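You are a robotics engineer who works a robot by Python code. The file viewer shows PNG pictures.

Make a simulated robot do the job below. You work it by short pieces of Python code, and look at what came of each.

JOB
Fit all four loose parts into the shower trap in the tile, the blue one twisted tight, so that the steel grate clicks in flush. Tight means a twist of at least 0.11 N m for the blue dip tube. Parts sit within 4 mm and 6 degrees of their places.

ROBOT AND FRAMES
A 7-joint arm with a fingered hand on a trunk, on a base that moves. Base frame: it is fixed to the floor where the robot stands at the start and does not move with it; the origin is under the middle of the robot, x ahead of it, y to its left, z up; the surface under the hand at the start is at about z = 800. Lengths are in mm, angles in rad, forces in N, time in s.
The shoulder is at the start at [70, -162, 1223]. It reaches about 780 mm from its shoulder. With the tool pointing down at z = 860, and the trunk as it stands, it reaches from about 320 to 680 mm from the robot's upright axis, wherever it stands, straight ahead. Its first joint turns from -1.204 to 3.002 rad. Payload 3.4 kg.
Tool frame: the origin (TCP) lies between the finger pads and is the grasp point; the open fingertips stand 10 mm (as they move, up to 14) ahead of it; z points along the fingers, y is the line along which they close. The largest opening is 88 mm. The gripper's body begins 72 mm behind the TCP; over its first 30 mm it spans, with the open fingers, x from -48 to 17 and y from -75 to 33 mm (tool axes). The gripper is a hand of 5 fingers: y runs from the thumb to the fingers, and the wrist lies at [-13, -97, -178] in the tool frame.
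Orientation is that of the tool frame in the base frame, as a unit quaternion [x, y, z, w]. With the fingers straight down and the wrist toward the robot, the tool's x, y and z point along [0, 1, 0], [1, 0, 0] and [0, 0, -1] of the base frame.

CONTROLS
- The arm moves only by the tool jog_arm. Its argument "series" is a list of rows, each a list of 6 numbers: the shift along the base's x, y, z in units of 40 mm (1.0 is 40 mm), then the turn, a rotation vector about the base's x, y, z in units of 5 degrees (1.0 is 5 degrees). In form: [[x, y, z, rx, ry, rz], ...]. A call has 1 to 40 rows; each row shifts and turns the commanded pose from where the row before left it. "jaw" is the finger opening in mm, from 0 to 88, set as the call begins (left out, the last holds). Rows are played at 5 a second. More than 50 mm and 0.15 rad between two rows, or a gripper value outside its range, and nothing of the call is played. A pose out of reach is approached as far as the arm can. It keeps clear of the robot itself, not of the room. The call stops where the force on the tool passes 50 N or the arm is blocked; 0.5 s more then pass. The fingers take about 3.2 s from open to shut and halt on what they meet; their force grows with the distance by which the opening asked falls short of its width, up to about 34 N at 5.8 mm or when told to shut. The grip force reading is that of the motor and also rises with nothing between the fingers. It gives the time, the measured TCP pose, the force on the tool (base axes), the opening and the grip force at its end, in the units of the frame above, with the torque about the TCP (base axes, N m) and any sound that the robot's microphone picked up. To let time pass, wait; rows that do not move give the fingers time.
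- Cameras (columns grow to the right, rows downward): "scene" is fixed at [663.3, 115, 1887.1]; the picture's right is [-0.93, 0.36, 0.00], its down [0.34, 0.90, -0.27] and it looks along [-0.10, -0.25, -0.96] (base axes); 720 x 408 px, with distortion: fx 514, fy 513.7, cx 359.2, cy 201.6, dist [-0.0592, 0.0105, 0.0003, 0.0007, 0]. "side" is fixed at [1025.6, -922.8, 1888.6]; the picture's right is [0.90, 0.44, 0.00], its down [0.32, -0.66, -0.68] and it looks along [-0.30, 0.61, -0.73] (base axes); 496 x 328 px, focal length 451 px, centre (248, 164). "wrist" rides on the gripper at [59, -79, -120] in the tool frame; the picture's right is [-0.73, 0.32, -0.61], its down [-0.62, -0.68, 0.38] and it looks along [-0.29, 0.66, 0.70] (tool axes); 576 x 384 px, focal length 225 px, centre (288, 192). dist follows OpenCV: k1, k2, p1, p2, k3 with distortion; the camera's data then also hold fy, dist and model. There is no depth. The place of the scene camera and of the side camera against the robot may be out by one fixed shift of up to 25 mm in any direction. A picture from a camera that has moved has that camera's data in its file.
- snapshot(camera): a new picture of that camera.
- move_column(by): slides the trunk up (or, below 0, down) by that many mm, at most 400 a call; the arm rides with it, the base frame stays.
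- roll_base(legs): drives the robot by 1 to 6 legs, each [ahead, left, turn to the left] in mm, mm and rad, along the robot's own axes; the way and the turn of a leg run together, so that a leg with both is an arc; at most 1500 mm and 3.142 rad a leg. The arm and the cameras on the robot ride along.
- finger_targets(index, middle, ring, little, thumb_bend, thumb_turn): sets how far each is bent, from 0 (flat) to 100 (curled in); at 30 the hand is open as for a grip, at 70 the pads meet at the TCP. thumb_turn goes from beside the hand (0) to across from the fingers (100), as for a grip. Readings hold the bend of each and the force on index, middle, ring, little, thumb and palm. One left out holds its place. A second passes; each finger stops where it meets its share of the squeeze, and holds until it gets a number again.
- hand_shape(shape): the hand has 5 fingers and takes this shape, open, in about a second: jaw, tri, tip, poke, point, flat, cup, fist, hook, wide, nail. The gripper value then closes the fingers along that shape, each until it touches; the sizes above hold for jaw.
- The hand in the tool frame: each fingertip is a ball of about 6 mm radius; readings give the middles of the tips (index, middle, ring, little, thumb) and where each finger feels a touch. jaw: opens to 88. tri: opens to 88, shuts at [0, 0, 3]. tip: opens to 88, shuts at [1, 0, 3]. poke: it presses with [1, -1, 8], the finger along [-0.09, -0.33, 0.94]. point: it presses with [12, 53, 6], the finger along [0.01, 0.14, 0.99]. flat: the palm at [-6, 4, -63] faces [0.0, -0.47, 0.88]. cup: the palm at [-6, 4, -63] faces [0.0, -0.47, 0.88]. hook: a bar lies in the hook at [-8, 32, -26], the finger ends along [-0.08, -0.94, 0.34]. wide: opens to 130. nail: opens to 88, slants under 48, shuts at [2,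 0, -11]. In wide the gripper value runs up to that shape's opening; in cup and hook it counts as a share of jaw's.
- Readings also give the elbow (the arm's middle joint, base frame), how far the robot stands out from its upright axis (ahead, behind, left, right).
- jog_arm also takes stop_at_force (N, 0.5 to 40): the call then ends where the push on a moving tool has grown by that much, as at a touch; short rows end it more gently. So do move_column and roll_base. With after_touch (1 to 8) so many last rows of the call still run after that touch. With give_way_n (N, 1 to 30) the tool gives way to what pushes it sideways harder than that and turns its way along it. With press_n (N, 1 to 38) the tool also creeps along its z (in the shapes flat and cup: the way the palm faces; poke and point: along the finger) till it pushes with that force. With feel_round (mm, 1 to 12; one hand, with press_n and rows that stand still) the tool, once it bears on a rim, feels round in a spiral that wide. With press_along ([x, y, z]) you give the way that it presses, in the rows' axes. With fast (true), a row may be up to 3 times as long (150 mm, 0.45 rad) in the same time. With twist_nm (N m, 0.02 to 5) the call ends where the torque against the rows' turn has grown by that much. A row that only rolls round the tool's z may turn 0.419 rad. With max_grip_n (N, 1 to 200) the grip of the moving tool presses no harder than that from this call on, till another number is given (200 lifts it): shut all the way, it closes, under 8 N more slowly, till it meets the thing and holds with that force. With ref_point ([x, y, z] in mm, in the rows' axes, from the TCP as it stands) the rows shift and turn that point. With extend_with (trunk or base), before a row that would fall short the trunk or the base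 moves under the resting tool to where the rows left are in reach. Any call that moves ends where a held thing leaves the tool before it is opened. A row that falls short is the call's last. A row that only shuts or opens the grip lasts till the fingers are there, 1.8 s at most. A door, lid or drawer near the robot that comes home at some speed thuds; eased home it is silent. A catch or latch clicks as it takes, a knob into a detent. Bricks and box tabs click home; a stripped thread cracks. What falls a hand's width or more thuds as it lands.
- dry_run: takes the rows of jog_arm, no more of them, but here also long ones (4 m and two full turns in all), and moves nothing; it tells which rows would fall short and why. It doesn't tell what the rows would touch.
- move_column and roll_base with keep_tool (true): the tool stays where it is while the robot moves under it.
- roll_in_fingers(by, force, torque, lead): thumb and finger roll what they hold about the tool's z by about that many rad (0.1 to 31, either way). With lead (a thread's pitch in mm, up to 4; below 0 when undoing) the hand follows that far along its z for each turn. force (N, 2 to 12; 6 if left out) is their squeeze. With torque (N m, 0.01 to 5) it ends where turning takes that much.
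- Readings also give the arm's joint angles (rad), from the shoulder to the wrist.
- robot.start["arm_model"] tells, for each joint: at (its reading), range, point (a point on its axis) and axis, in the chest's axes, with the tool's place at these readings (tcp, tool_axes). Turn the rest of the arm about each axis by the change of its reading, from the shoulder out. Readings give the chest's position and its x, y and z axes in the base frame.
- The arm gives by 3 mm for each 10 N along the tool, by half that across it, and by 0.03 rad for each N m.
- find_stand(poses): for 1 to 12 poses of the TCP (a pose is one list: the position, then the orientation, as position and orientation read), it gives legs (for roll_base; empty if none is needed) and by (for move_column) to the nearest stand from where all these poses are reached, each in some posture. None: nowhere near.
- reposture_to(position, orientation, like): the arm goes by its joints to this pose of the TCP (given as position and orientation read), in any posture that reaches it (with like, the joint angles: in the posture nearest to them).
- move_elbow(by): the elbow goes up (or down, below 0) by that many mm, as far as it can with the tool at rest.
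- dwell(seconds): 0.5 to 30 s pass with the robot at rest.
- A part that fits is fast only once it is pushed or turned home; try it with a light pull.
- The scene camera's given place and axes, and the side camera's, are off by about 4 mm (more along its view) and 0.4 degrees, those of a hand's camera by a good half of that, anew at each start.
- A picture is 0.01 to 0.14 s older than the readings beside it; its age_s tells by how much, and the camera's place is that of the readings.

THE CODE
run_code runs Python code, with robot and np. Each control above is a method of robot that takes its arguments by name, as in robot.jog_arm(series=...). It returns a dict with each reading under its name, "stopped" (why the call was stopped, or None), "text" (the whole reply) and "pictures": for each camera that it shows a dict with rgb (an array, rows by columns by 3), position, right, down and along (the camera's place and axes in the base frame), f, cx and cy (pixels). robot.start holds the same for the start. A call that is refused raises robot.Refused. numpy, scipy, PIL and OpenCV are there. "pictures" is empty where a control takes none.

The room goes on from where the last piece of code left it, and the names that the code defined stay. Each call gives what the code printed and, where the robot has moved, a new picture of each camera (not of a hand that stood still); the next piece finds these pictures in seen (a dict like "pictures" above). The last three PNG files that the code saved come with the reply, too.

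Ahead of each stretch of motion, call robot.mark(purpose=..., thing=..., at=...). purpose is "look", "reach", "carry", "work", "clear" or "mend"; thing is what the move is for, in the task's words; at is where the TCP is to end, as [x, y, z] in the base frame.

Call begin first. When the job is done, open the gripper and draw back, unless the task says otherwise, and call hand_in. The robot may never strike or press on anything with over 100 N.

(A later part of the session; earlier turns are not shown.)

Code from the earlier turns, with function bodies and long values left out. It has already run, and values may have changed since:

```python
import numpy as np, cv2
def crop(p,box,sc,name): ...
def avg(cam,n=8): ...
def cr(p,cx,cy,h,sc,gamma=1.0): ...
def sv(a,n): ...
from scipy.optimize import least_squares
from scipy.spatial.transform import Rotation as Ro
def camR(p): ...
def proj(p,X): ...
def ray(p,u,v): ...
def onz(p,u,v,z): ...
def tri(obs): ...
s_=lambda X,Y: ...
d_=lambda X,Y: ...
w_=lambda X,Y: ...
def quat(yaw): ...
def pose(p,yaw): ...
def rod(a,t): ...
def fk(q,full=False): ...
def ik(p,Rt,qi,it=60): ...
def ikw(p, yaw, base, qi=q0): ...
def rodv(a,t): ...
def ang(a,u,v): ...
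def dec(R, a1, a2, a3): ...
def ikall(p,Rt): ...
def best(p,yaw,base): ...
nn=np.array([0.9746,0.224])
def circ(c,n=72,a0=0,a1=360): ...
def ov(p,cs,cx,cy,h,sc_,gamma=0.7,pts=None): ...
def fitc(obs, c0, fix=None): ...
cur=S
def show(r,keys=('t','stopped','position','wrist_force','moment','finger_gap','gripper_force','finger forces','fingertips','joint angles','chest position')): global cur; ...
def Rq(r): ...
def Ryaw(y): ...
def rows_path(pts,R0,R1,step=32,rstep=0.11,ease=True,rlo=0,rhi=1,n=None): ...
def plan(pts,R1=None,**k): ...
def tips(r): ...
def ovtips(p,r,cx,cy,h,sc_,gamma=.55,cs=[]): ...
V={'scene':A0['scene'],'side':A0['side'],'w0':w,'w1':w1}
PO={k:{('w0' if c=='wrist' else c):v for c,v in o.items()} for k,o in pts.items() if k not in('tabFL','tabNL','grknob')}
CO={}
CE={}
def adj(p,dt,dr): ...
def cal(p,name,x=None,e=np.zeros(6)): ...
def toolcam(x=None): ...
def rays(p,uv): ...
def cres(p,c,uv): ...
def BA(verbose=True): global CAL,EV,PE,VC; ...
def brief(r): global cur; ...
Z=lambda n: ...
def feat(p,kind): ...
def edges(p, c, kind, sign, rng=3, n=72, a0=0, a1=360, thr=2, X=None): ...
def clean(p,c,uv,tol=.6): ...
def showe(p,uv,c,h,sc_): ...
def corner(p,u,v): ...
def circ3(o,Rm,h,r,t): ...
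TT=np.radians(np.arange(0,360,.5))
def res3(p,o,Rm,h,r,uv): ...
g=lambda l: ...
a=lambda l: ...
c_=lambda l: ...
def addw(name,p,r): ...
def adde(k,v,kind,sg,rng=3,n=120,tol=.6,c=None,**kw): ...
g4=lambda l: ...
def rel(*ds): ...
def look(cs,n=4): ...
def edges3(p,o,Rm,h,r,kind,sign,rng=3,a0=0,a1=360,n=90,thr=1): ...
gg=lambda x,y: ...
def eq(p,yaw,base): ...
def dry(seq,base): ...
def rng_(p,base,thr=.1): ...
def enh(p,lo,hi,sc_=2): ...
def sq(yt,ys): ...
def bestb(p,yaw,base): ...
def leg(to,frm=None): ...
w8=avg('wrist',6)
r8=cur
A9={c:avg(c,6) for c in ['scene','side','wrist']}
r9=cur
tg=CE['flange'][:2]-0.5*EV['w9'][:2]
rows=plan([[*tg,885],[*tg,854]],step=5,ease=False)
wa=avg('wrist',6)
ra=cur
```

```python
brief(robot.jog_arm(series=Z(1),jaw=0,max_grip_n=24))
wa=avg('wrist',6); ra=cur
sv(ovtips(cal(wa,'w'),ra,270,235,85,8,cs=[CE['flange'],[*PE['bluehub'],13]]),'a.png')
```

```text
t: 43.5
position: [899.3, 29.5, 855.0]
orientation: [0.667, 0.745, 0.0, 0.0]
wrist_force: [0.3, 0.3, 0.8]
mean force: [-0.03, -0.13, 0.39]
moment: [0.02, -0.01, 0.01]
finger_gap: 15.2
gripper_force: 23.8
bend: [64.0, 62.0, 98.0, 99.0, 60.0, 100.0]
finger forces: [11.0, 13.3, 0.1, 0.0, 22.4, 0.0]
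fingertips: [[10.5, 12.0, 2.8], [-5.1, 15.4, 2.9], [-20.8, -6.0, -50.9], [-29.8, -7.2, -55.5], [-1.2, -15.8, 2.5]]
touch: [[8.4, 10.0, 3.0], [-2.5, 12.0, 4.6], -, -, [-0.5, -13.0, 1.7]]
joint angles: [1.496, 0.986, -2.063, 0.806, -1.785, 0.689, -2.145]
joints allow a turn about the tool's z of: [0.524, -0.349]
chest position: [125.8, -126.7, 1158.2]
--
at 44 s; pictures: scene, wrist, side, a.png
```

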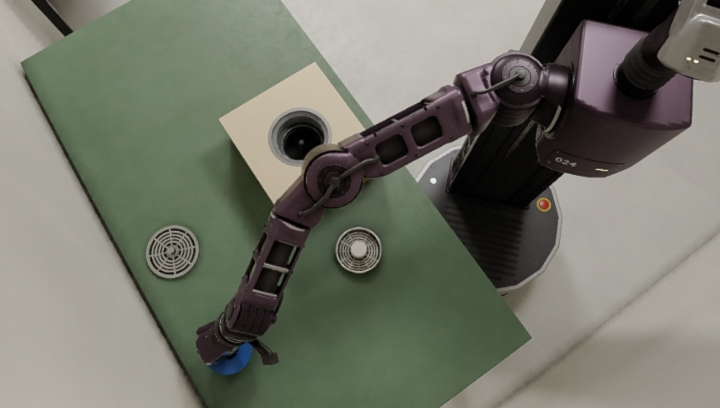

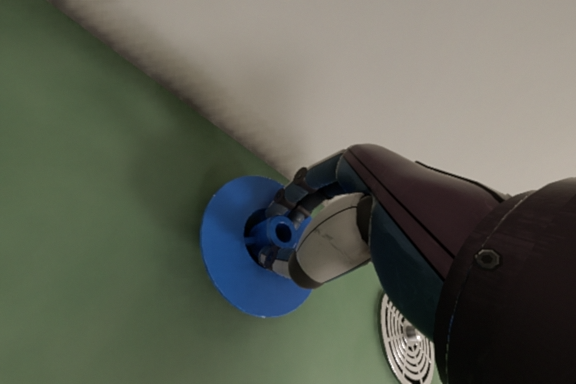

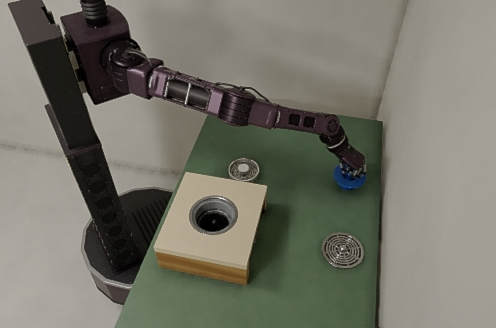

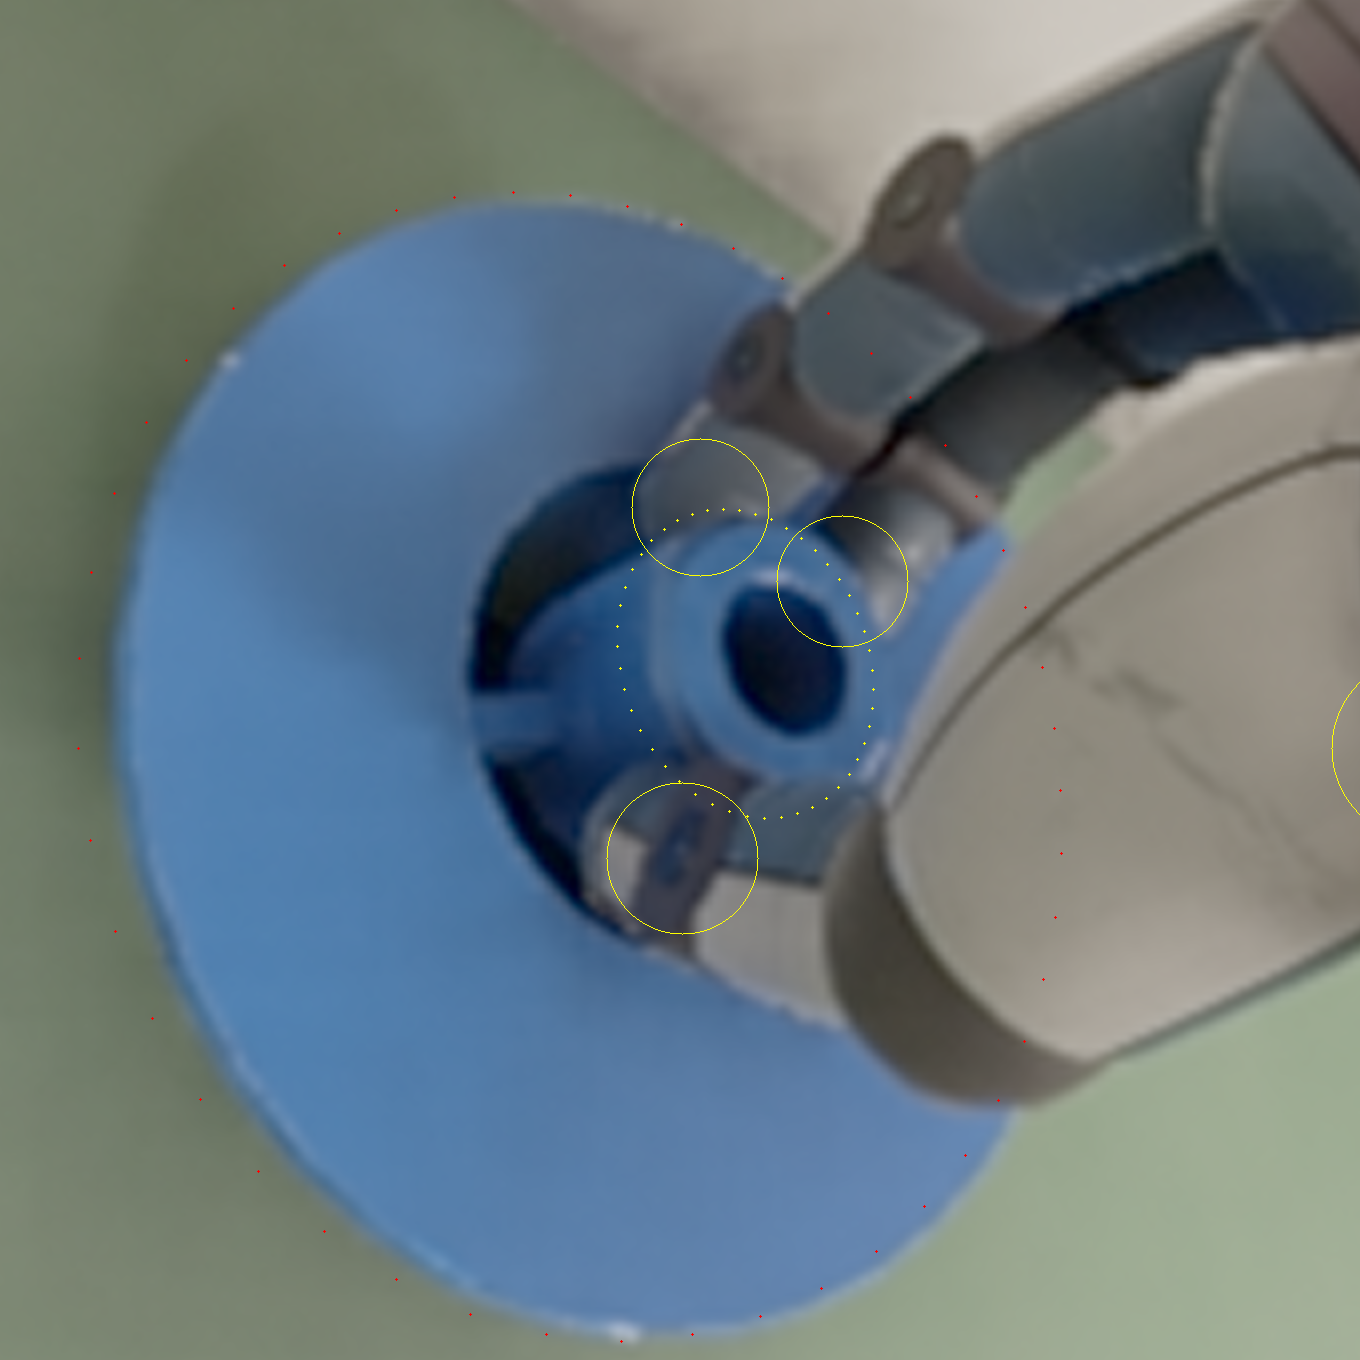

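```python
def rng5(p,base,thr=.08):
    o=[y for y in range(-150,90,5) if bestb(p,y,base)[0]>thr]
    if not o: return '-'
    g=np.split(o,np.where(np.diff(o)>5)[0]+1); return ','.join('%d..%d'%(a[0],a[-1]) for a in g)
for z in (1223,1270):
  for x,y in [(480,-440),(520,-440),(560,-440),(500,-380),(540,-380),(580,-380),(520,-320),(560,-320)]:
    print(z,x,y,'low',rng5([x,y,875],(0,0,0,z)),'high',rng5([x,y,980],(0,0,0,z)))
```

```text
1223 480 -440 low -115..0 high -75..0
1223 520 -440 low -115..-5 high -90..-5
1223 560 -440 low -105..-5 high -95..-5
1223 500 -380 low -105..10 high -70..5
1223 540 -380 low -110..5 high -85..5
1223 580 -380 low -105..0 high -90..0
1223 520 -320 low -105..20 high -70..15
1223 560 -320 low -105..15 high -80..10
1270 480 -440 low -130..0 high -90..0
1270 520 -440 low -120..-5 high -105..-5
1270 560 -440 low -95..-10 high -105..-5
1270 500 -380 low -125..10 high -85..10
1270 540 -380 low -115..5 high -95..5
1270 580 -380 low -95..0 high -100..0
1270 520 -320 low -115..20 high -85..15
1270 560 -320 low -110..10 high -95..15
at 44 s; pictures: none, as the robot has not moved
```

```python
TR=CE['outer'][:2].copy()
def hd(r): a=r['chest axes'][0]; return np.degrees(np.arctan2(a[1],a[0]))
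def rf2w(x,y,r=None):
    r=r or cur; return np.array(r['robot x, y, heading'][:2])+rod([0,0,1],np.radians(hd(r)))[:2,:2]@[x,y]
def leg_to_hand(target,h):
    x,y,_=cur['robot x, y, heading']; h0=hd(cur); d=np.array(cur['position'][:2])-[x,y]
    b=np.array(target[:2])-rod([0,0,1],np.radians(h-h0))[:2,:2]@d; print('stand',b,h,'N',nn@b)
    return leg((*b,h),(x,y,np.radians(h0)))
robot.mark(purpose='carry',thing='blue dip tube',at=[*TR,876])
brief(robot.move_column(by=78))
rows=plan([[*rf2w(500,-410),990]],Ryaw(hd(cur)-8),step=28)
t=robot.dry_run(series=rows)['text']; print(t)
if t.startswith('every') and cur['gripper_force']>15:
    brief(robot.jog_arm(series=rows))
    print(leg_to_hand(TR,18))
```

```text
t: 45.1
position: [900.5, 28.9, 931.8]
orientation: [0.667, 0.745, -0.001, -0.001]
wrist_force: [0.5, -0.1, 0.0]
moment: [0.06, 0.01, 0.0]
finger_gap: 15.1
gripper_force: 23.8
bend: [63.0, 62.0, 100.0, 100.0, 60.0, 100.0]
finger forces: [12.8, 13.9, 0.0, 0.0, 21.9, 0.1]
fingertips: [[9.3, 12.4, 3.1], [-5.2, 14.0, 3.1], [-20.4, -5.0, -54.5], [-30.3, -5.7, -58.3], [0.3, -16.0, 1.4]]
touch: [[7.8, 11.3, 1.9], [-3.6, 12.5, 3.1], -, -, [0.4, -12.9, 2.0]]
joint angles: [1.487, 0.983, -2.063, 0.801, -1.784, 0.684, -2.143]
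chest position: [126.4, -126.3, 1240.1]
--
every row is in reach
fingertips at the last pose, as now bent (base frame): [[741.0, 81.0, 988.0], [753.0, 73.0, 988.0], [752.0, 48.0, 1045.0], [758.0, 40.0, 1049.0], [729.0, 54.0, 989.0]]
t: 47.6
position: [739.4, 64.8, 990.7]
orientation: [0.357, 0.934, 0.002, 0.001]
wrist_force: [0.3, -0.1, 0.4]
moment: [-0.03, -0.02, 0.0]
finger_gap: 15.0
gripper_force: 23.9
bend: [64.0, 62.0, 100.0, 100.0, 60.0, 100.0]
finger forces: [11.5, 15.6, 0.1, 0.0, 23.4, 0.1]
fingertips: [[9.5, 12.2, 2.9], [-5.2, 14.0, 3.1], [-20.7, -4.3, -54.8], [-31.1, -5.4, -58.8], [0.3, -16.0, 1.4]]
touch: [[6.8, 9.2, 3.3], [-3.5, 12.6, 4.2], -, -, [0.3, -12.9, 2.0]]
joint angles: [1.754, 1.374, -2.037, 1.721, -2.011, 0.737, -2.419]
joints allow a turn about the tool's z of: [1.745, -0.175]
chest position: [125.9, -126.6, 1240.1]
--
stand [ 21.25 -80.38] 18 N 2.7086013602537755
[-55.65179662094924, 96.71585966583497, -0.6675250114028453]
at 48 s; pictures: scene, wrist, side
```

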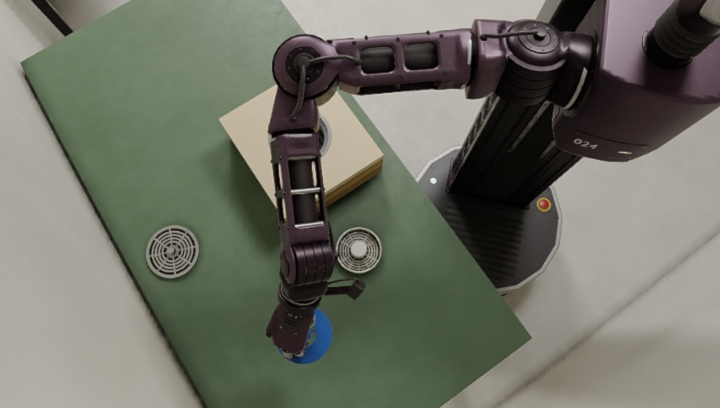

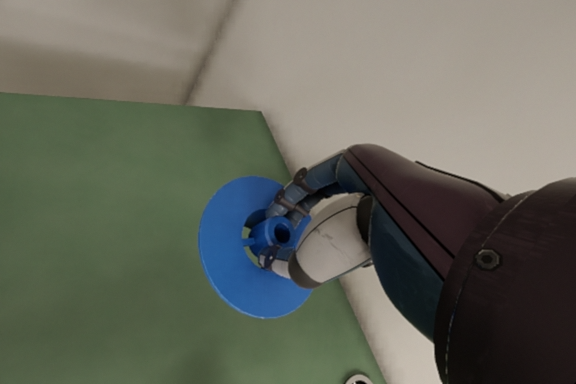

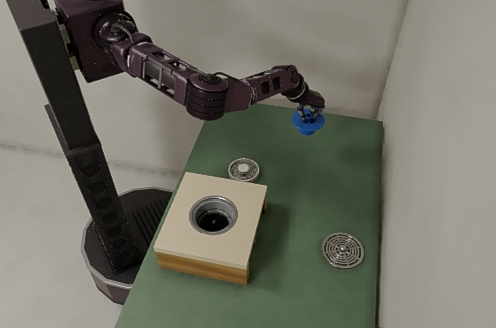

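```python
B11={c:avg(c,6) for c in ['scene','side','wrist']}; r11=cur
show(robot.roll_base(legs=[leg_to_hand(TR,18)]))
A12={c:avg(c,8) for c in ['scene','side','wrist']}; r12=cur; addw('w12',A12['wrist'],r12)
p=cur['position']; cs=[CE['outer'],[p[0],p[1],p[2]-12.5,49.3]]
sv(ovtips(VC['w12'],r12,240,260,110,6,cs=cs),'a.png')
sv(np.hstack([ovtips(cal(A12['scene'],'scene'),r12,300,120,50,7,cs=cs),ovtips(cal(A12['side'],'side'),r12,210,195,50,7,cs=cs)]),'b.png')
```

```text
stand [ 21.25 -80.38] 18 N 2.7086013602537755
t: 50.5
position: [621.7, -321.7, 990.3]
orientation: [0.649, 0.761, 0.003, 0.001]
wrist_force: [0.7, -0.2, 0.7]
moment: [0.05, 0.01, 0.0]
finger_gap: 15.6
gripper_force: 17.3
shape: tri
bend: [57.0, 68.0, 100.0, 100.0, 62.0, 99.0]
finger forces: [19.1, 22.4, 0.1, 0.0, 12.8, 0.0]
fingertips: [[10.8, 18.0, 3.5], [-9.9, 9.7, 2.4], [-20.7, -4.3, -54.8], [-31.1, -5.4, -58.8], [5.2, -12.7, 1.0]]
touch: [[9.2, 17.0, 4.1], [-6.9, 8.0, 4.6], -, -, [3.0, -8.4, 2.2]]
joint angles: [1.754, 1.374, -2.037, 1.719, -2.011, 0.737, -2.419]
elbow: [308.2, -471.7, 1244.3]
trunk travel left (down, up): [-726.0, 214.0]
robot x, y, heading: [17.8, -80.0, 0.302]
stands out: [545.0, 261.0, 261.0, 524.0]
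chest position: [24.3, -83.4, 1240.0]
chest axes: [[0.9551, 0.2962, -0.0005], [-0.2962, 0.9551, 0.0025], [0.0012, -0.0022, 1.0]]
at 51 s; pictures: scene, wrist, side, a.png, b.png
```

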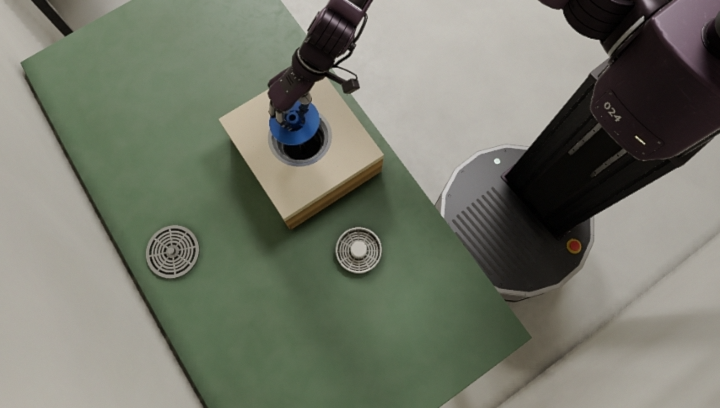

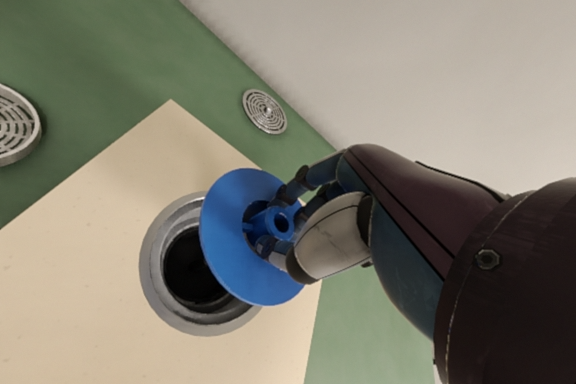

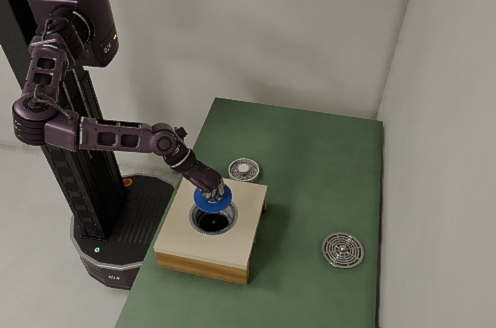

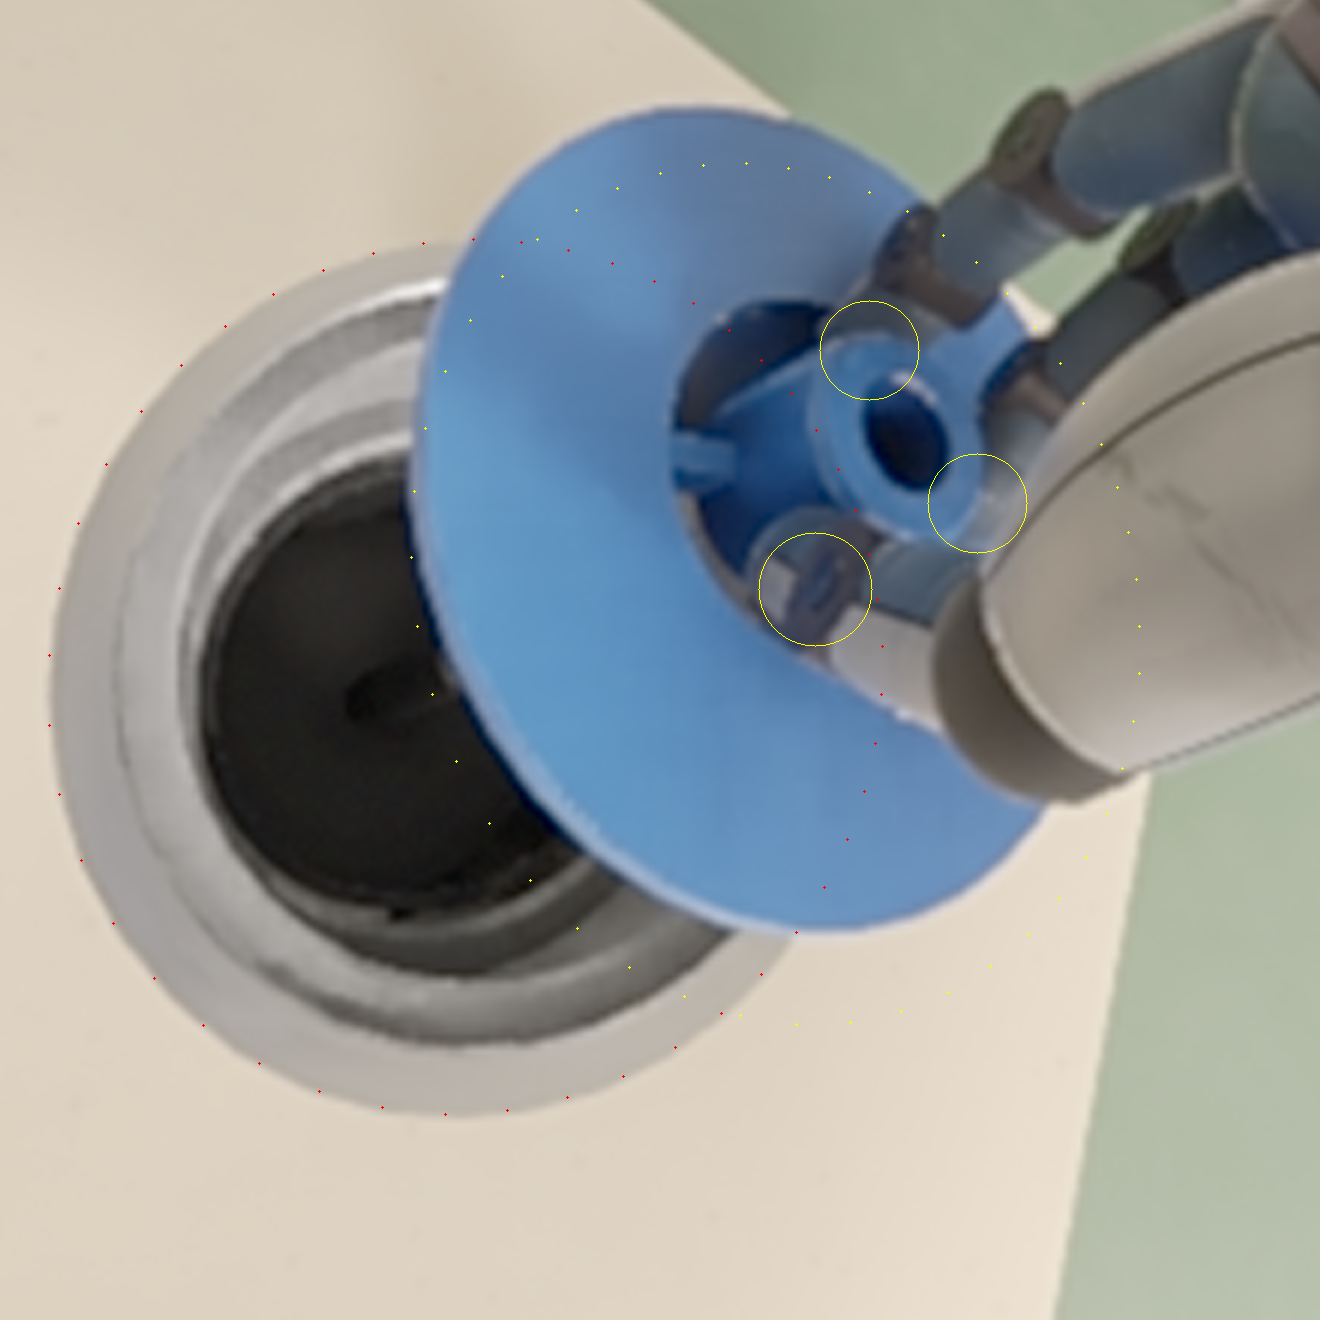

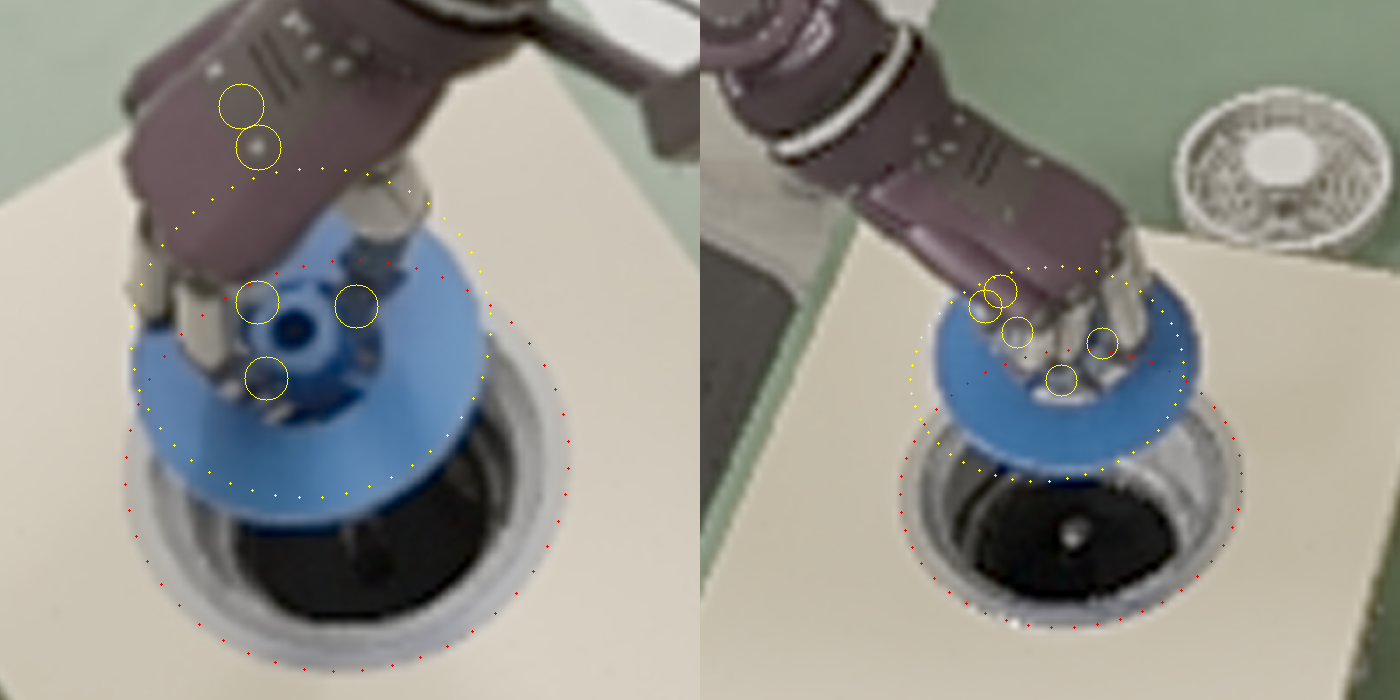

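```python
adde('outer','w12','warm',1,rng=3); adde('grate','w12','green',1,tol=1,rng=4)
BA(False); TR=CE['outer'][:2].copy(); print(CE['outer'],CE['flange'],EV['w12'][:3])
def fitdisc(views,o,rv,r,kind,sign,init=None,fixr=False,show_=True,extra=None,thr=2,hs=(90,40,36)):
    x=np.r_[o,rv[:2],r]
    def run(E,x,loss):
        def f(x):
            Rm=Ro.from_rotvec([x[3],x[4],0]).as_matrix()
            rr=[res3(p,x[:3],Rm,0,x[5],e) for p,e in zip(views,E) if len(e)]+[[(x[5]-r)*(20 if fixr else .1)]]
            if extra: rr.append(extra(x[:3],Rm))
            return np.concatenate(rr)
        return least_squares(f,x,x_scale=[1,1,1,.02,.02,1],loss=loss,f_scale=.4)
    if init is not None: x=run(init,x,'linear').x
    for rg in (3,1.5):
        Rm=Ro.from_rotvec([x[3],x[4],0]).as_matrix()
        E=[edges3(p,x[:3],Rm,0,x[5],kind,sign,rng=rg,n=120,thr=thr) for p in views]
        s=run(E,x,'cauchy'); x=s.x
    Rm=Ro.from_rotvec([x[3],x[4],0]).as_matrix(); ims=[]
    print('disc',x[:3],'tilt deg',np.degrees(x[3:5]),'r',x[5].round(2),[len(e) for e in E],np.median(np.abs(s.fun)).round(2))
    for p,e,h in zip(views,E,hs):
        cx,cy=proj(p,x[:3])[0].round(); k=270/h; im=cr(p,cx,cy,h,k,.7).copy()
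        for u,v in e: cv2.circle(im,(int((u-cx+h)*k),int((v-cy+h)*k)),2,(0,255,0),-1)
        for u,v in proj(p,circ3(x[:3],Rm,0,x[5],TT[::12])): cv2.circle(im,(int((u-cx+h)*k),int((v-cy+h)*k)),1,(255,0,0),-1)
        ims.append(im)
    if show_: sv(np.hstack(ims),'c.png')
    return x,Rm
def views(A,name): return [VC[name],cal(A['scene'],'scene'),cal(A['side'],'side')]
init=[[(130+x/6,150+y/6) for x,y in [(690,104),(407,480),(820,932),(1040,810),(900,185),(480,235),(540,810)]],
      [(250+x/7,70+y/7) for x,y in [(130,370),(290,525),(490,350),(440,245)]],
      [(160+(x-700)/7,145+y/7) for x,y in [(933,360),(1060,478),(1202,360)]]]
xb,Rb_=fitdisc(views(A12,'w12'),[625,-315,978],[0,0],49.4,'blue',-1,init)
print('hub top pred',proj(VC['w12'],xb[:3]+Rb_[:,2]*15.5),(130+906/6,150+437/6))
xc=r11['position']; x11,_=fitdisc([cal(B11['wrist'],'w'),cal(B11['scene'],'scene'),cal(B11['side'],'side')],[xc[0],xc[1],xc[2]-13],[0,0],49.4,'blue',-1,show_=False); print(xc)
```

```text
outer w12 68 [ 622.42 -315.5    65.11]
grate w12 120 [ 959.82 -206.58   58.44]
[ 622.68 -315.35  900.72   65.16] [900.59  30.87 840.18  49.69] [-0.26  0.23  0.17]
disc [ 625.64 -314.67  978.74] tilt deg [2.98 3.43] r 48.72 [89, 91, 94] 0.2
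hub top pred [[280.66 223.35]] (281.0, 222.83333333333331)
disc [739.76  64.74 977.39] tilt deg [-0.23 -0.78] r 49.2 [88, 87, 92] 0.2
[739.4, 64.8, 990.7]
at 51 s; pictures: c.png
```

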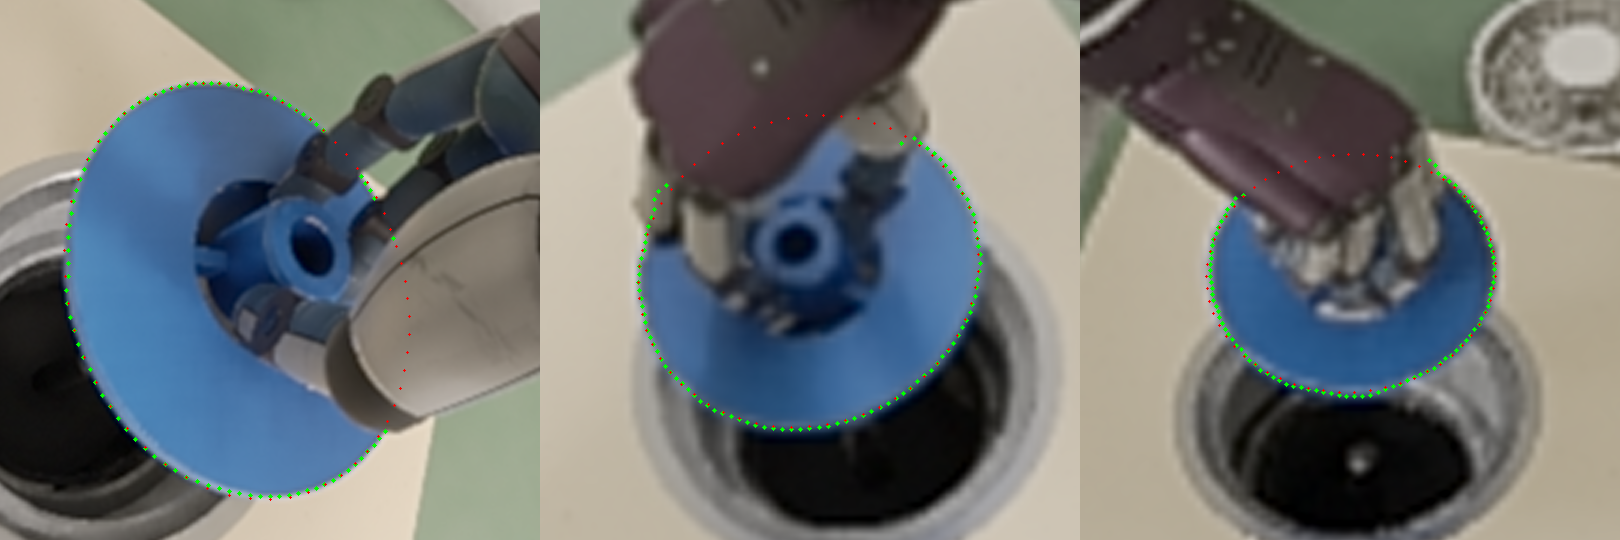

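```python
ref=xb[:3]-np.array(cur['position'])
rows=rows_path([xb[:3],[*TR,945],[*TR,908]],Ro.identity(),Ro.from_rotvec([-xb[3],-xb[4],0]),step=9,ease=True,rhi=.6)
print(robot.dry_run(series=rows)['text'])
brief(robot.jog_arm(series=rows,ref_point=ref.tolist()))
A13={c:avg(c,8) for c in ['scene','side','wrist']}; r13=cur; addw('w13',A13['wrist'],r13)
adde('outer','w13','warm',1,rng=3); adde('grate','w13','green',1,tol=1,rng=4)
BA(False); TR=CE['outer'][:2].copy(); print(CE['outer'],EV['w13'][:3])
xb,Rb_=fitdisc(views(A13,'w13'),[*TR,908],[0,0],49,'blue',-1,[init[0],[],[]],fixr=True,extra=lambda o,R:(o-[*TR,908])*.05)
sv(ovtips(VC['w13'],r13,260,245,125,5,cs=[CE['outer'],[*TR,xb[2],49]]),'a.png')
```

```text
every row is in reach
fingertips at the last pose, as now bent (base frame): [[636.0, -309.0, 915.0], [631.0, -330.0, 918.0], [615.0, -340.0, 975.0], [615.0, -350.0, 979.0], [607.0, -320.0, 917.0]]
t: 53.0
position: [617.7, -320.4, 920.1]
orientation: [0.649, 0.76, 0.004, 0.039]
wrist_force: [-0.4, -0.3, 0.3]
moment: [-0.03, 0.0, -0.02]
finger_gap: 15.6
gripper_force: 16.3
bend: [60.0, 68.0, 100.0, 100.0, 61.0, 100.0]
finger forces: [13.0, 6.3, 0.0, 0.0, 13.8, 0.0]
fingertips: [[7.1, 15.1, 3.5], [-7.9, 9.2, 2.0], [-20.7, -4.3, -54.8], [-31.1, -5.4, -58.8], [2.0, -14.9, 1.9]]
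touch: [[5.3, 13.5, 3.6], [-4.0, 8.2, 2.8], -, -, [3.5, -11.2, 3.0]]
joint angles: [1.539, 1.318, -2.056, 1.696, -2.395, 0.585, -2.084]
joints allow a turn about the tool's z of: [2.094, -0.175]
chest position: [24.1, -83.4, 1240.0]
--
outer w13 92 [ 623.24 -315.16   64.87]
grate w13 119 [ 962.2  -206.7    58.48]
[ 622.6  -315.17  900.93   65.14] [-0.7   0.03  0.58]
disc [ 618.87 -316.45  909.23] tilt deg [-1.63 -0.18] r 49.6 [65, 81, 90] 0.17
at 53 s; pictures: scene, wrist, side, c.png, a.png
```

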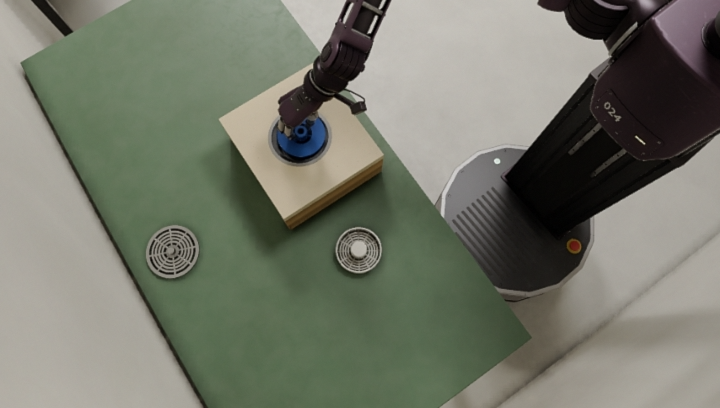

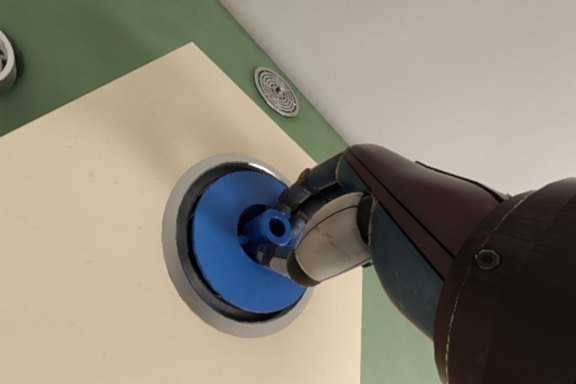

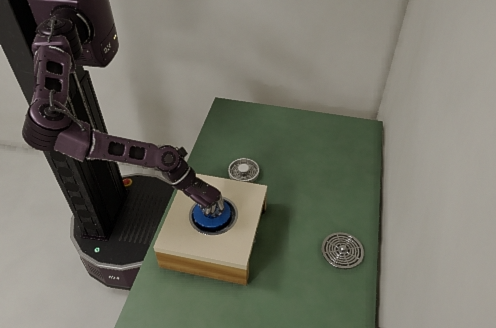

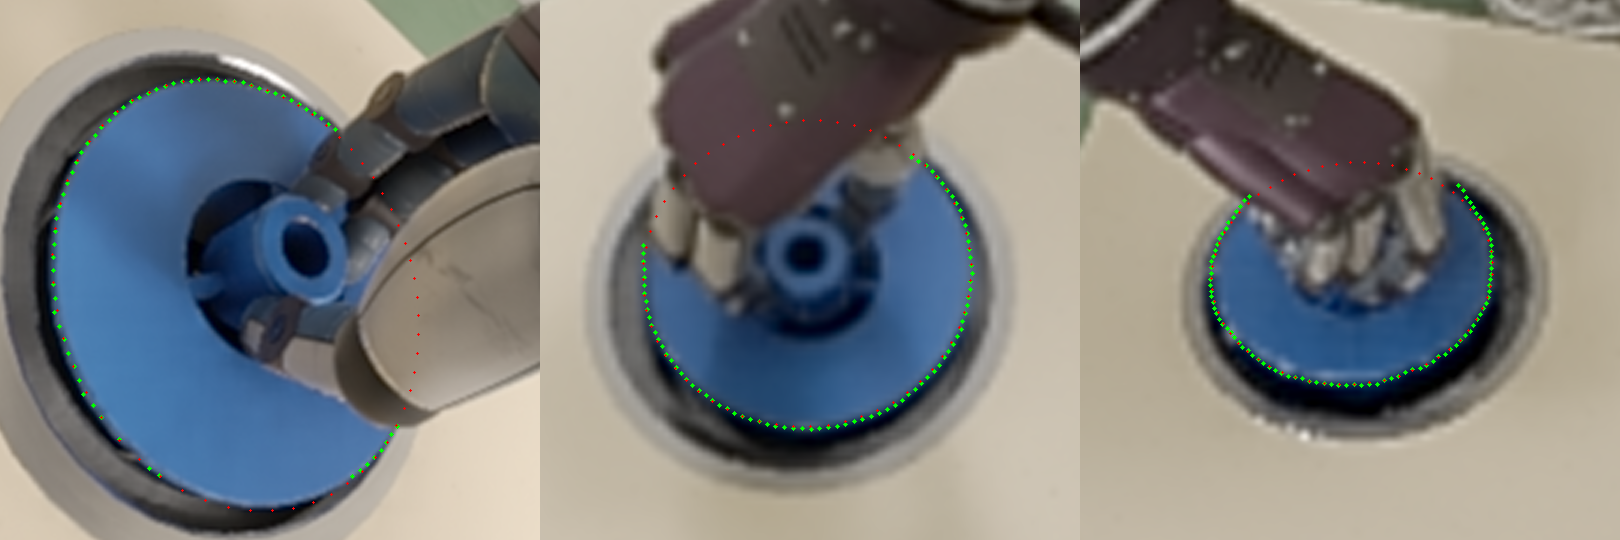

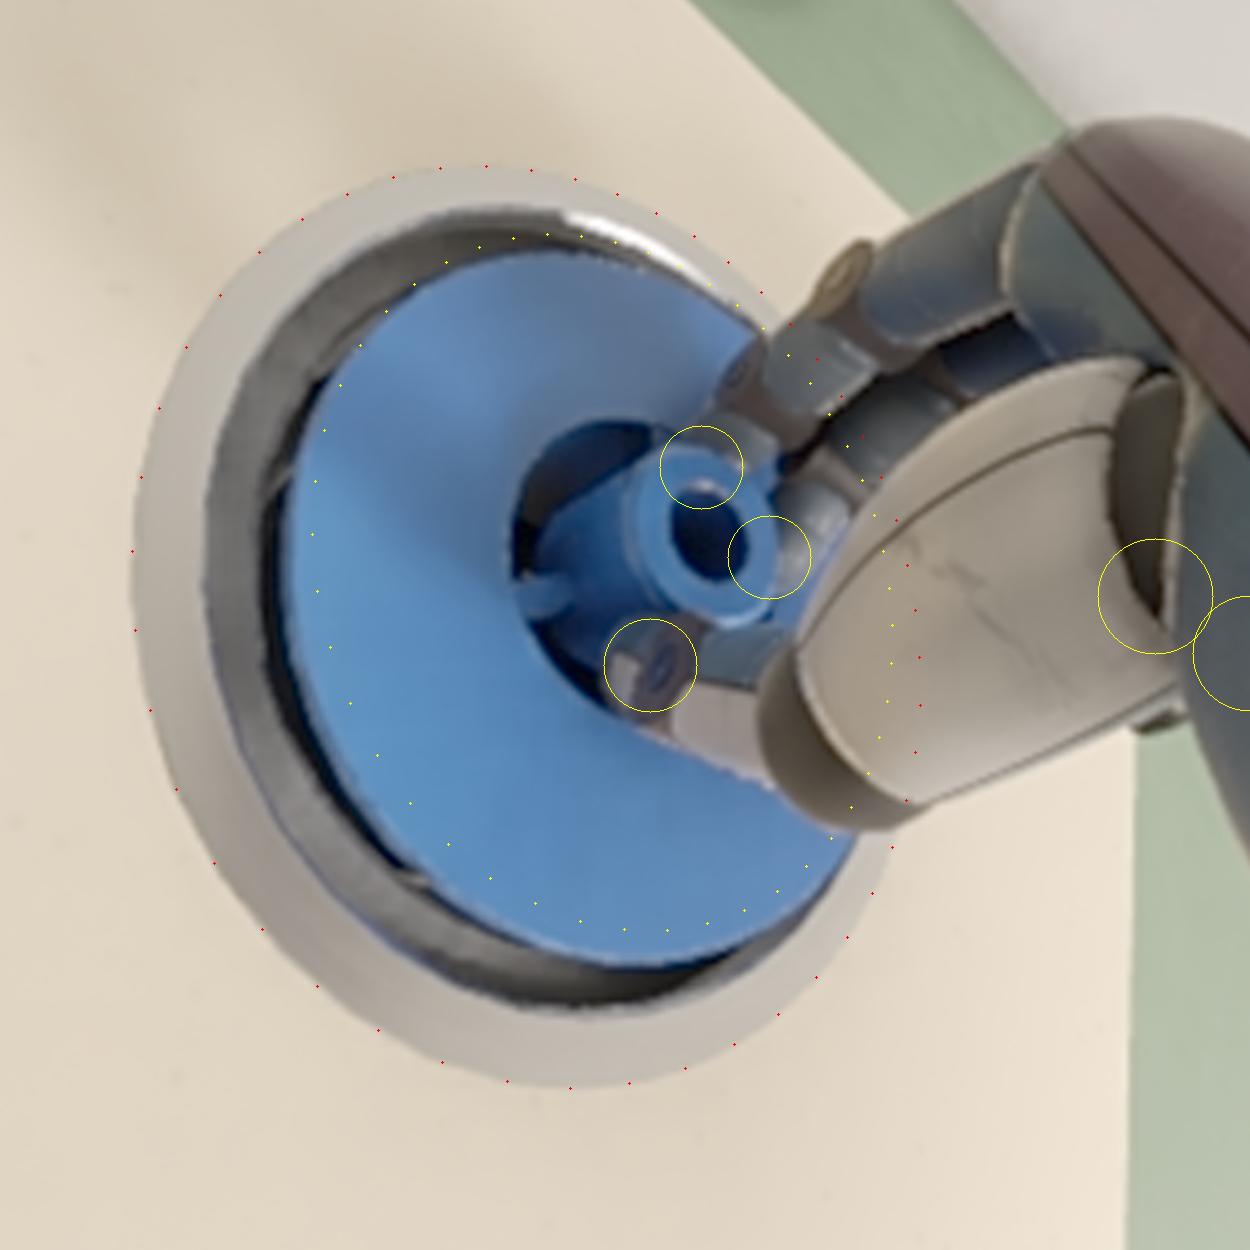

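```python
brief(robot.dwell(seconds=0.5))
A14={c:avg(c,6) for c in ['scene','side','wrist']}; r14=cur; addw('w13',A14['wrist'],r14)
adde('outer','w13','warm',1,rng=3); adde('grate','w13','green',1,tol=1,rng=4)
def posecam(name):
    # refit only this wrist view against the known circles
    def f(e):
        p=cal(V[name],'w',None,e)
        return np.concatenate([e/np.r_[[.8]*3,[.002]*3]]+[cres(p,CE[k],CO[k][name])/.25*np.sqrt(min(1,(12 if k=='outer' else 3)/len(CO[k][name]))) for k in CO if name in CO[k]])
    s=least_squares(f,np.zeros(6),x_scale=[1,1,1,.003,.003,.003],loss='soft_l1'); VC[name]=cal(V[name],'w',None,s.x); print('cam corr',s.x[:3])
posecam('w13')
xb,Rb_=fitdisc(views(A14,'w13'),xb[:3],xb[3:5],49.3,'blue',-1,fixr=True)
```

```text
t: 53.5
position: [617.7, -320.2, 920.1]
orientation: [0.649, 0.76, 0.004, 0.039]
wrist_force: [0.9, 0.2, -0.3]
mean force: [-0.46, -0.08, -0.18]
moment: [0.01, 0.01, 0.01]
finger_gap: 15.7
gripper_force: 16.8
bend: [60.0, 68.0, 100.0, 100.0, 61.0, 100.0]
finger forces: [13.1, 6.5, 0.1, 0.0, 13.7, 0.1]
fingertips: [[7.1, 15.1, 3.5], [-7.9, 9.2, 2.0], [-20.7, -4.3, -54.8], [-31.1, -5.4, -58.8], [2.0, -14.9, 1.9]]
touch: [[6.1, 13.1, 3.3], [-4.9, 7.6, 3.6], -, -, [2.0, -10.8, 1.9]]
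joint angles: [1.539, 1.318, -2.056, 1.698, -2.395, 0.585, -2.082]
chest position: [24.2, -83.4, 1240.0]
--
outer w13 91 [ 623.21 -315.43   65.  ]
grate w13 119 [ 962.12 -207.05   58.82]
cam corr [-0.73  0.31  0.33]
disc [ 619.26 -316.14  908.88] tilt deg [-2.13 -0.55] r 49.31 [86, 81, 90] 0.29
at 53 s; pictures: scene, wrist, side, c.png
```

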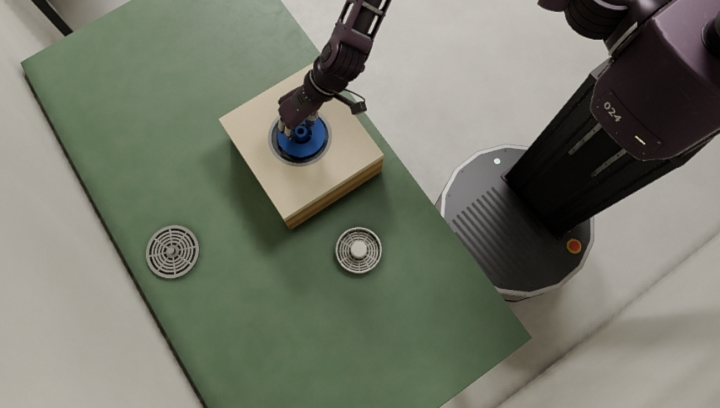

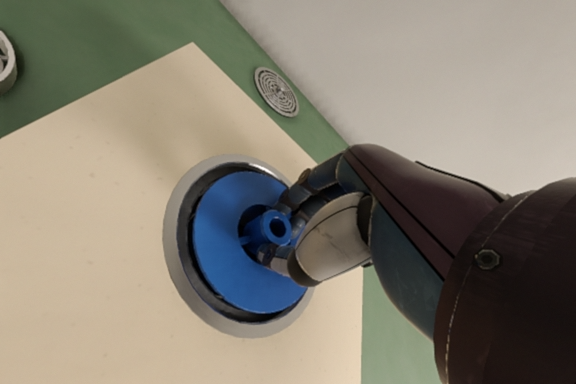

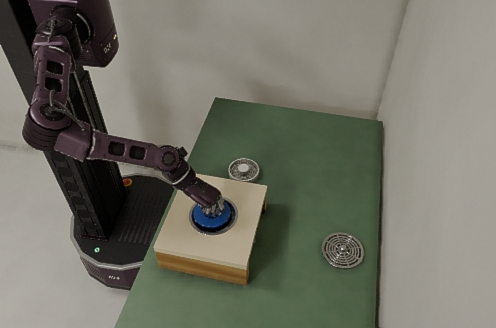

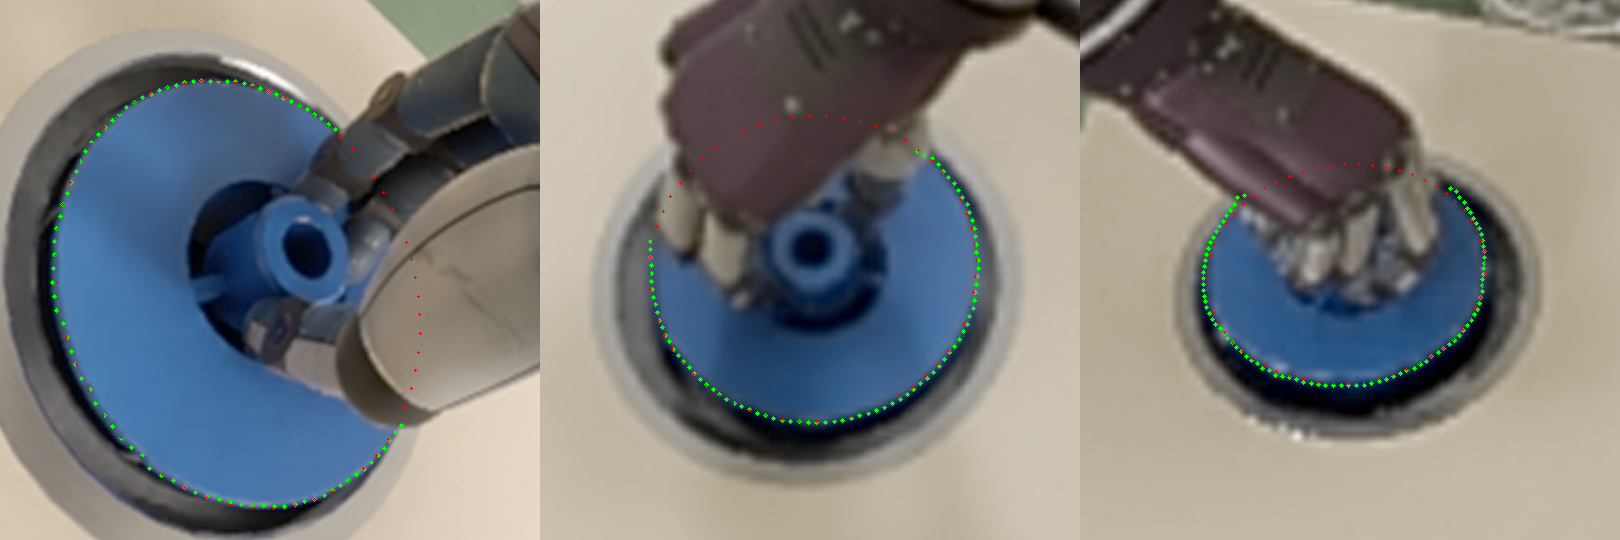

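```python
ref=xb[:3]-np.array(cur['position']); d=TR-xb[:2]
rows=rel((d[0]/2,d[1]/2,-2,.95,.2),(d[0]/2,d[1]/2,-2,.95,.2))+rel((0,0,-2.5))*5+rel((0,0,-3.5))*6+rel((0,0,-2))*7
brief(robot.jog_arm(series=rows,ref_point=ref.tolist(),stop_at_force=5))
def meas(o,rv,r=49.3,kind='blue',sign=-1,name='wt',**k):
    A={c:avg(c,6) for c in ['scene','side','wrist']}; addw(name,A['wrist'],cur)
    for c_ in CO.values(): c_.pop(name,None)
    adde('outer',name,'warm',1,rng=4); posecam(name)
    x,R=fitdisc(views(A,name),o,rv,r,kind,sign,fixr=True,**k)
    sv(ovtips(VC[name],cur,275,240,135,5,cs=[CE['outer'],[*TR,x[2],r]]),'a.png')
    return x,R,A
xb,Rb_,A15=meas([*TR,cur['position'][2]+ref[2]],[0,0]); r15=cur
```

```text
t: 57.7
position: [621.9, -320.6, 877.1]
orientation: [0.649, 0.76, 0.013, 0.03]
wrist_force: [1.0, -1.0, 2.2]
moment: [0.04, 0.02, -0.01]
finger_gap: 16.4
gripper_force: 21.2
bend: [62.0, 67.0, 100.0, 100.0, 61.0, 100.0]
finger forces: [14.4, 4.0, 0.0, 0.0, 16.6, 0.1]
fingertips: [[0.9, 14.9, 3.2], [-8.2, 10.4, 3.1], [-20.7, -4.3, -54.8], [-31.1, -5.4, -58.8], [-0.8, -15.3, 1.7]]
touch: [[2.1, 12.9, 1.8], [-5.1, 9.0, 1.1], -, -, [1.3, -9.7, 2.0]]
joint angles: [1.391, 1.248, -2.026, 1.578, -2.496, 0.466, -1.96]
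joints allow a turn about the tool's z of: [2.269, -0.175]
chest position: [24.2, -82.9, 1239.9]
stopped in row 18: the force on the tool changed by as much as was asked; the commanded pose now lies on the row's line, as far along as the tool got
--
outer wt 92 [ 621.79 -314.95   65.2 ]
cam corr [ 0.73 -0.44 -0.18]
disc [ 622.36 -314.52  864.88] tilt deg [ -7.7  -12.04] r 49.3 [26, 54, 45] 0.4
at 58 s; pictures: scene, wrist, side, c.png, a.png
```

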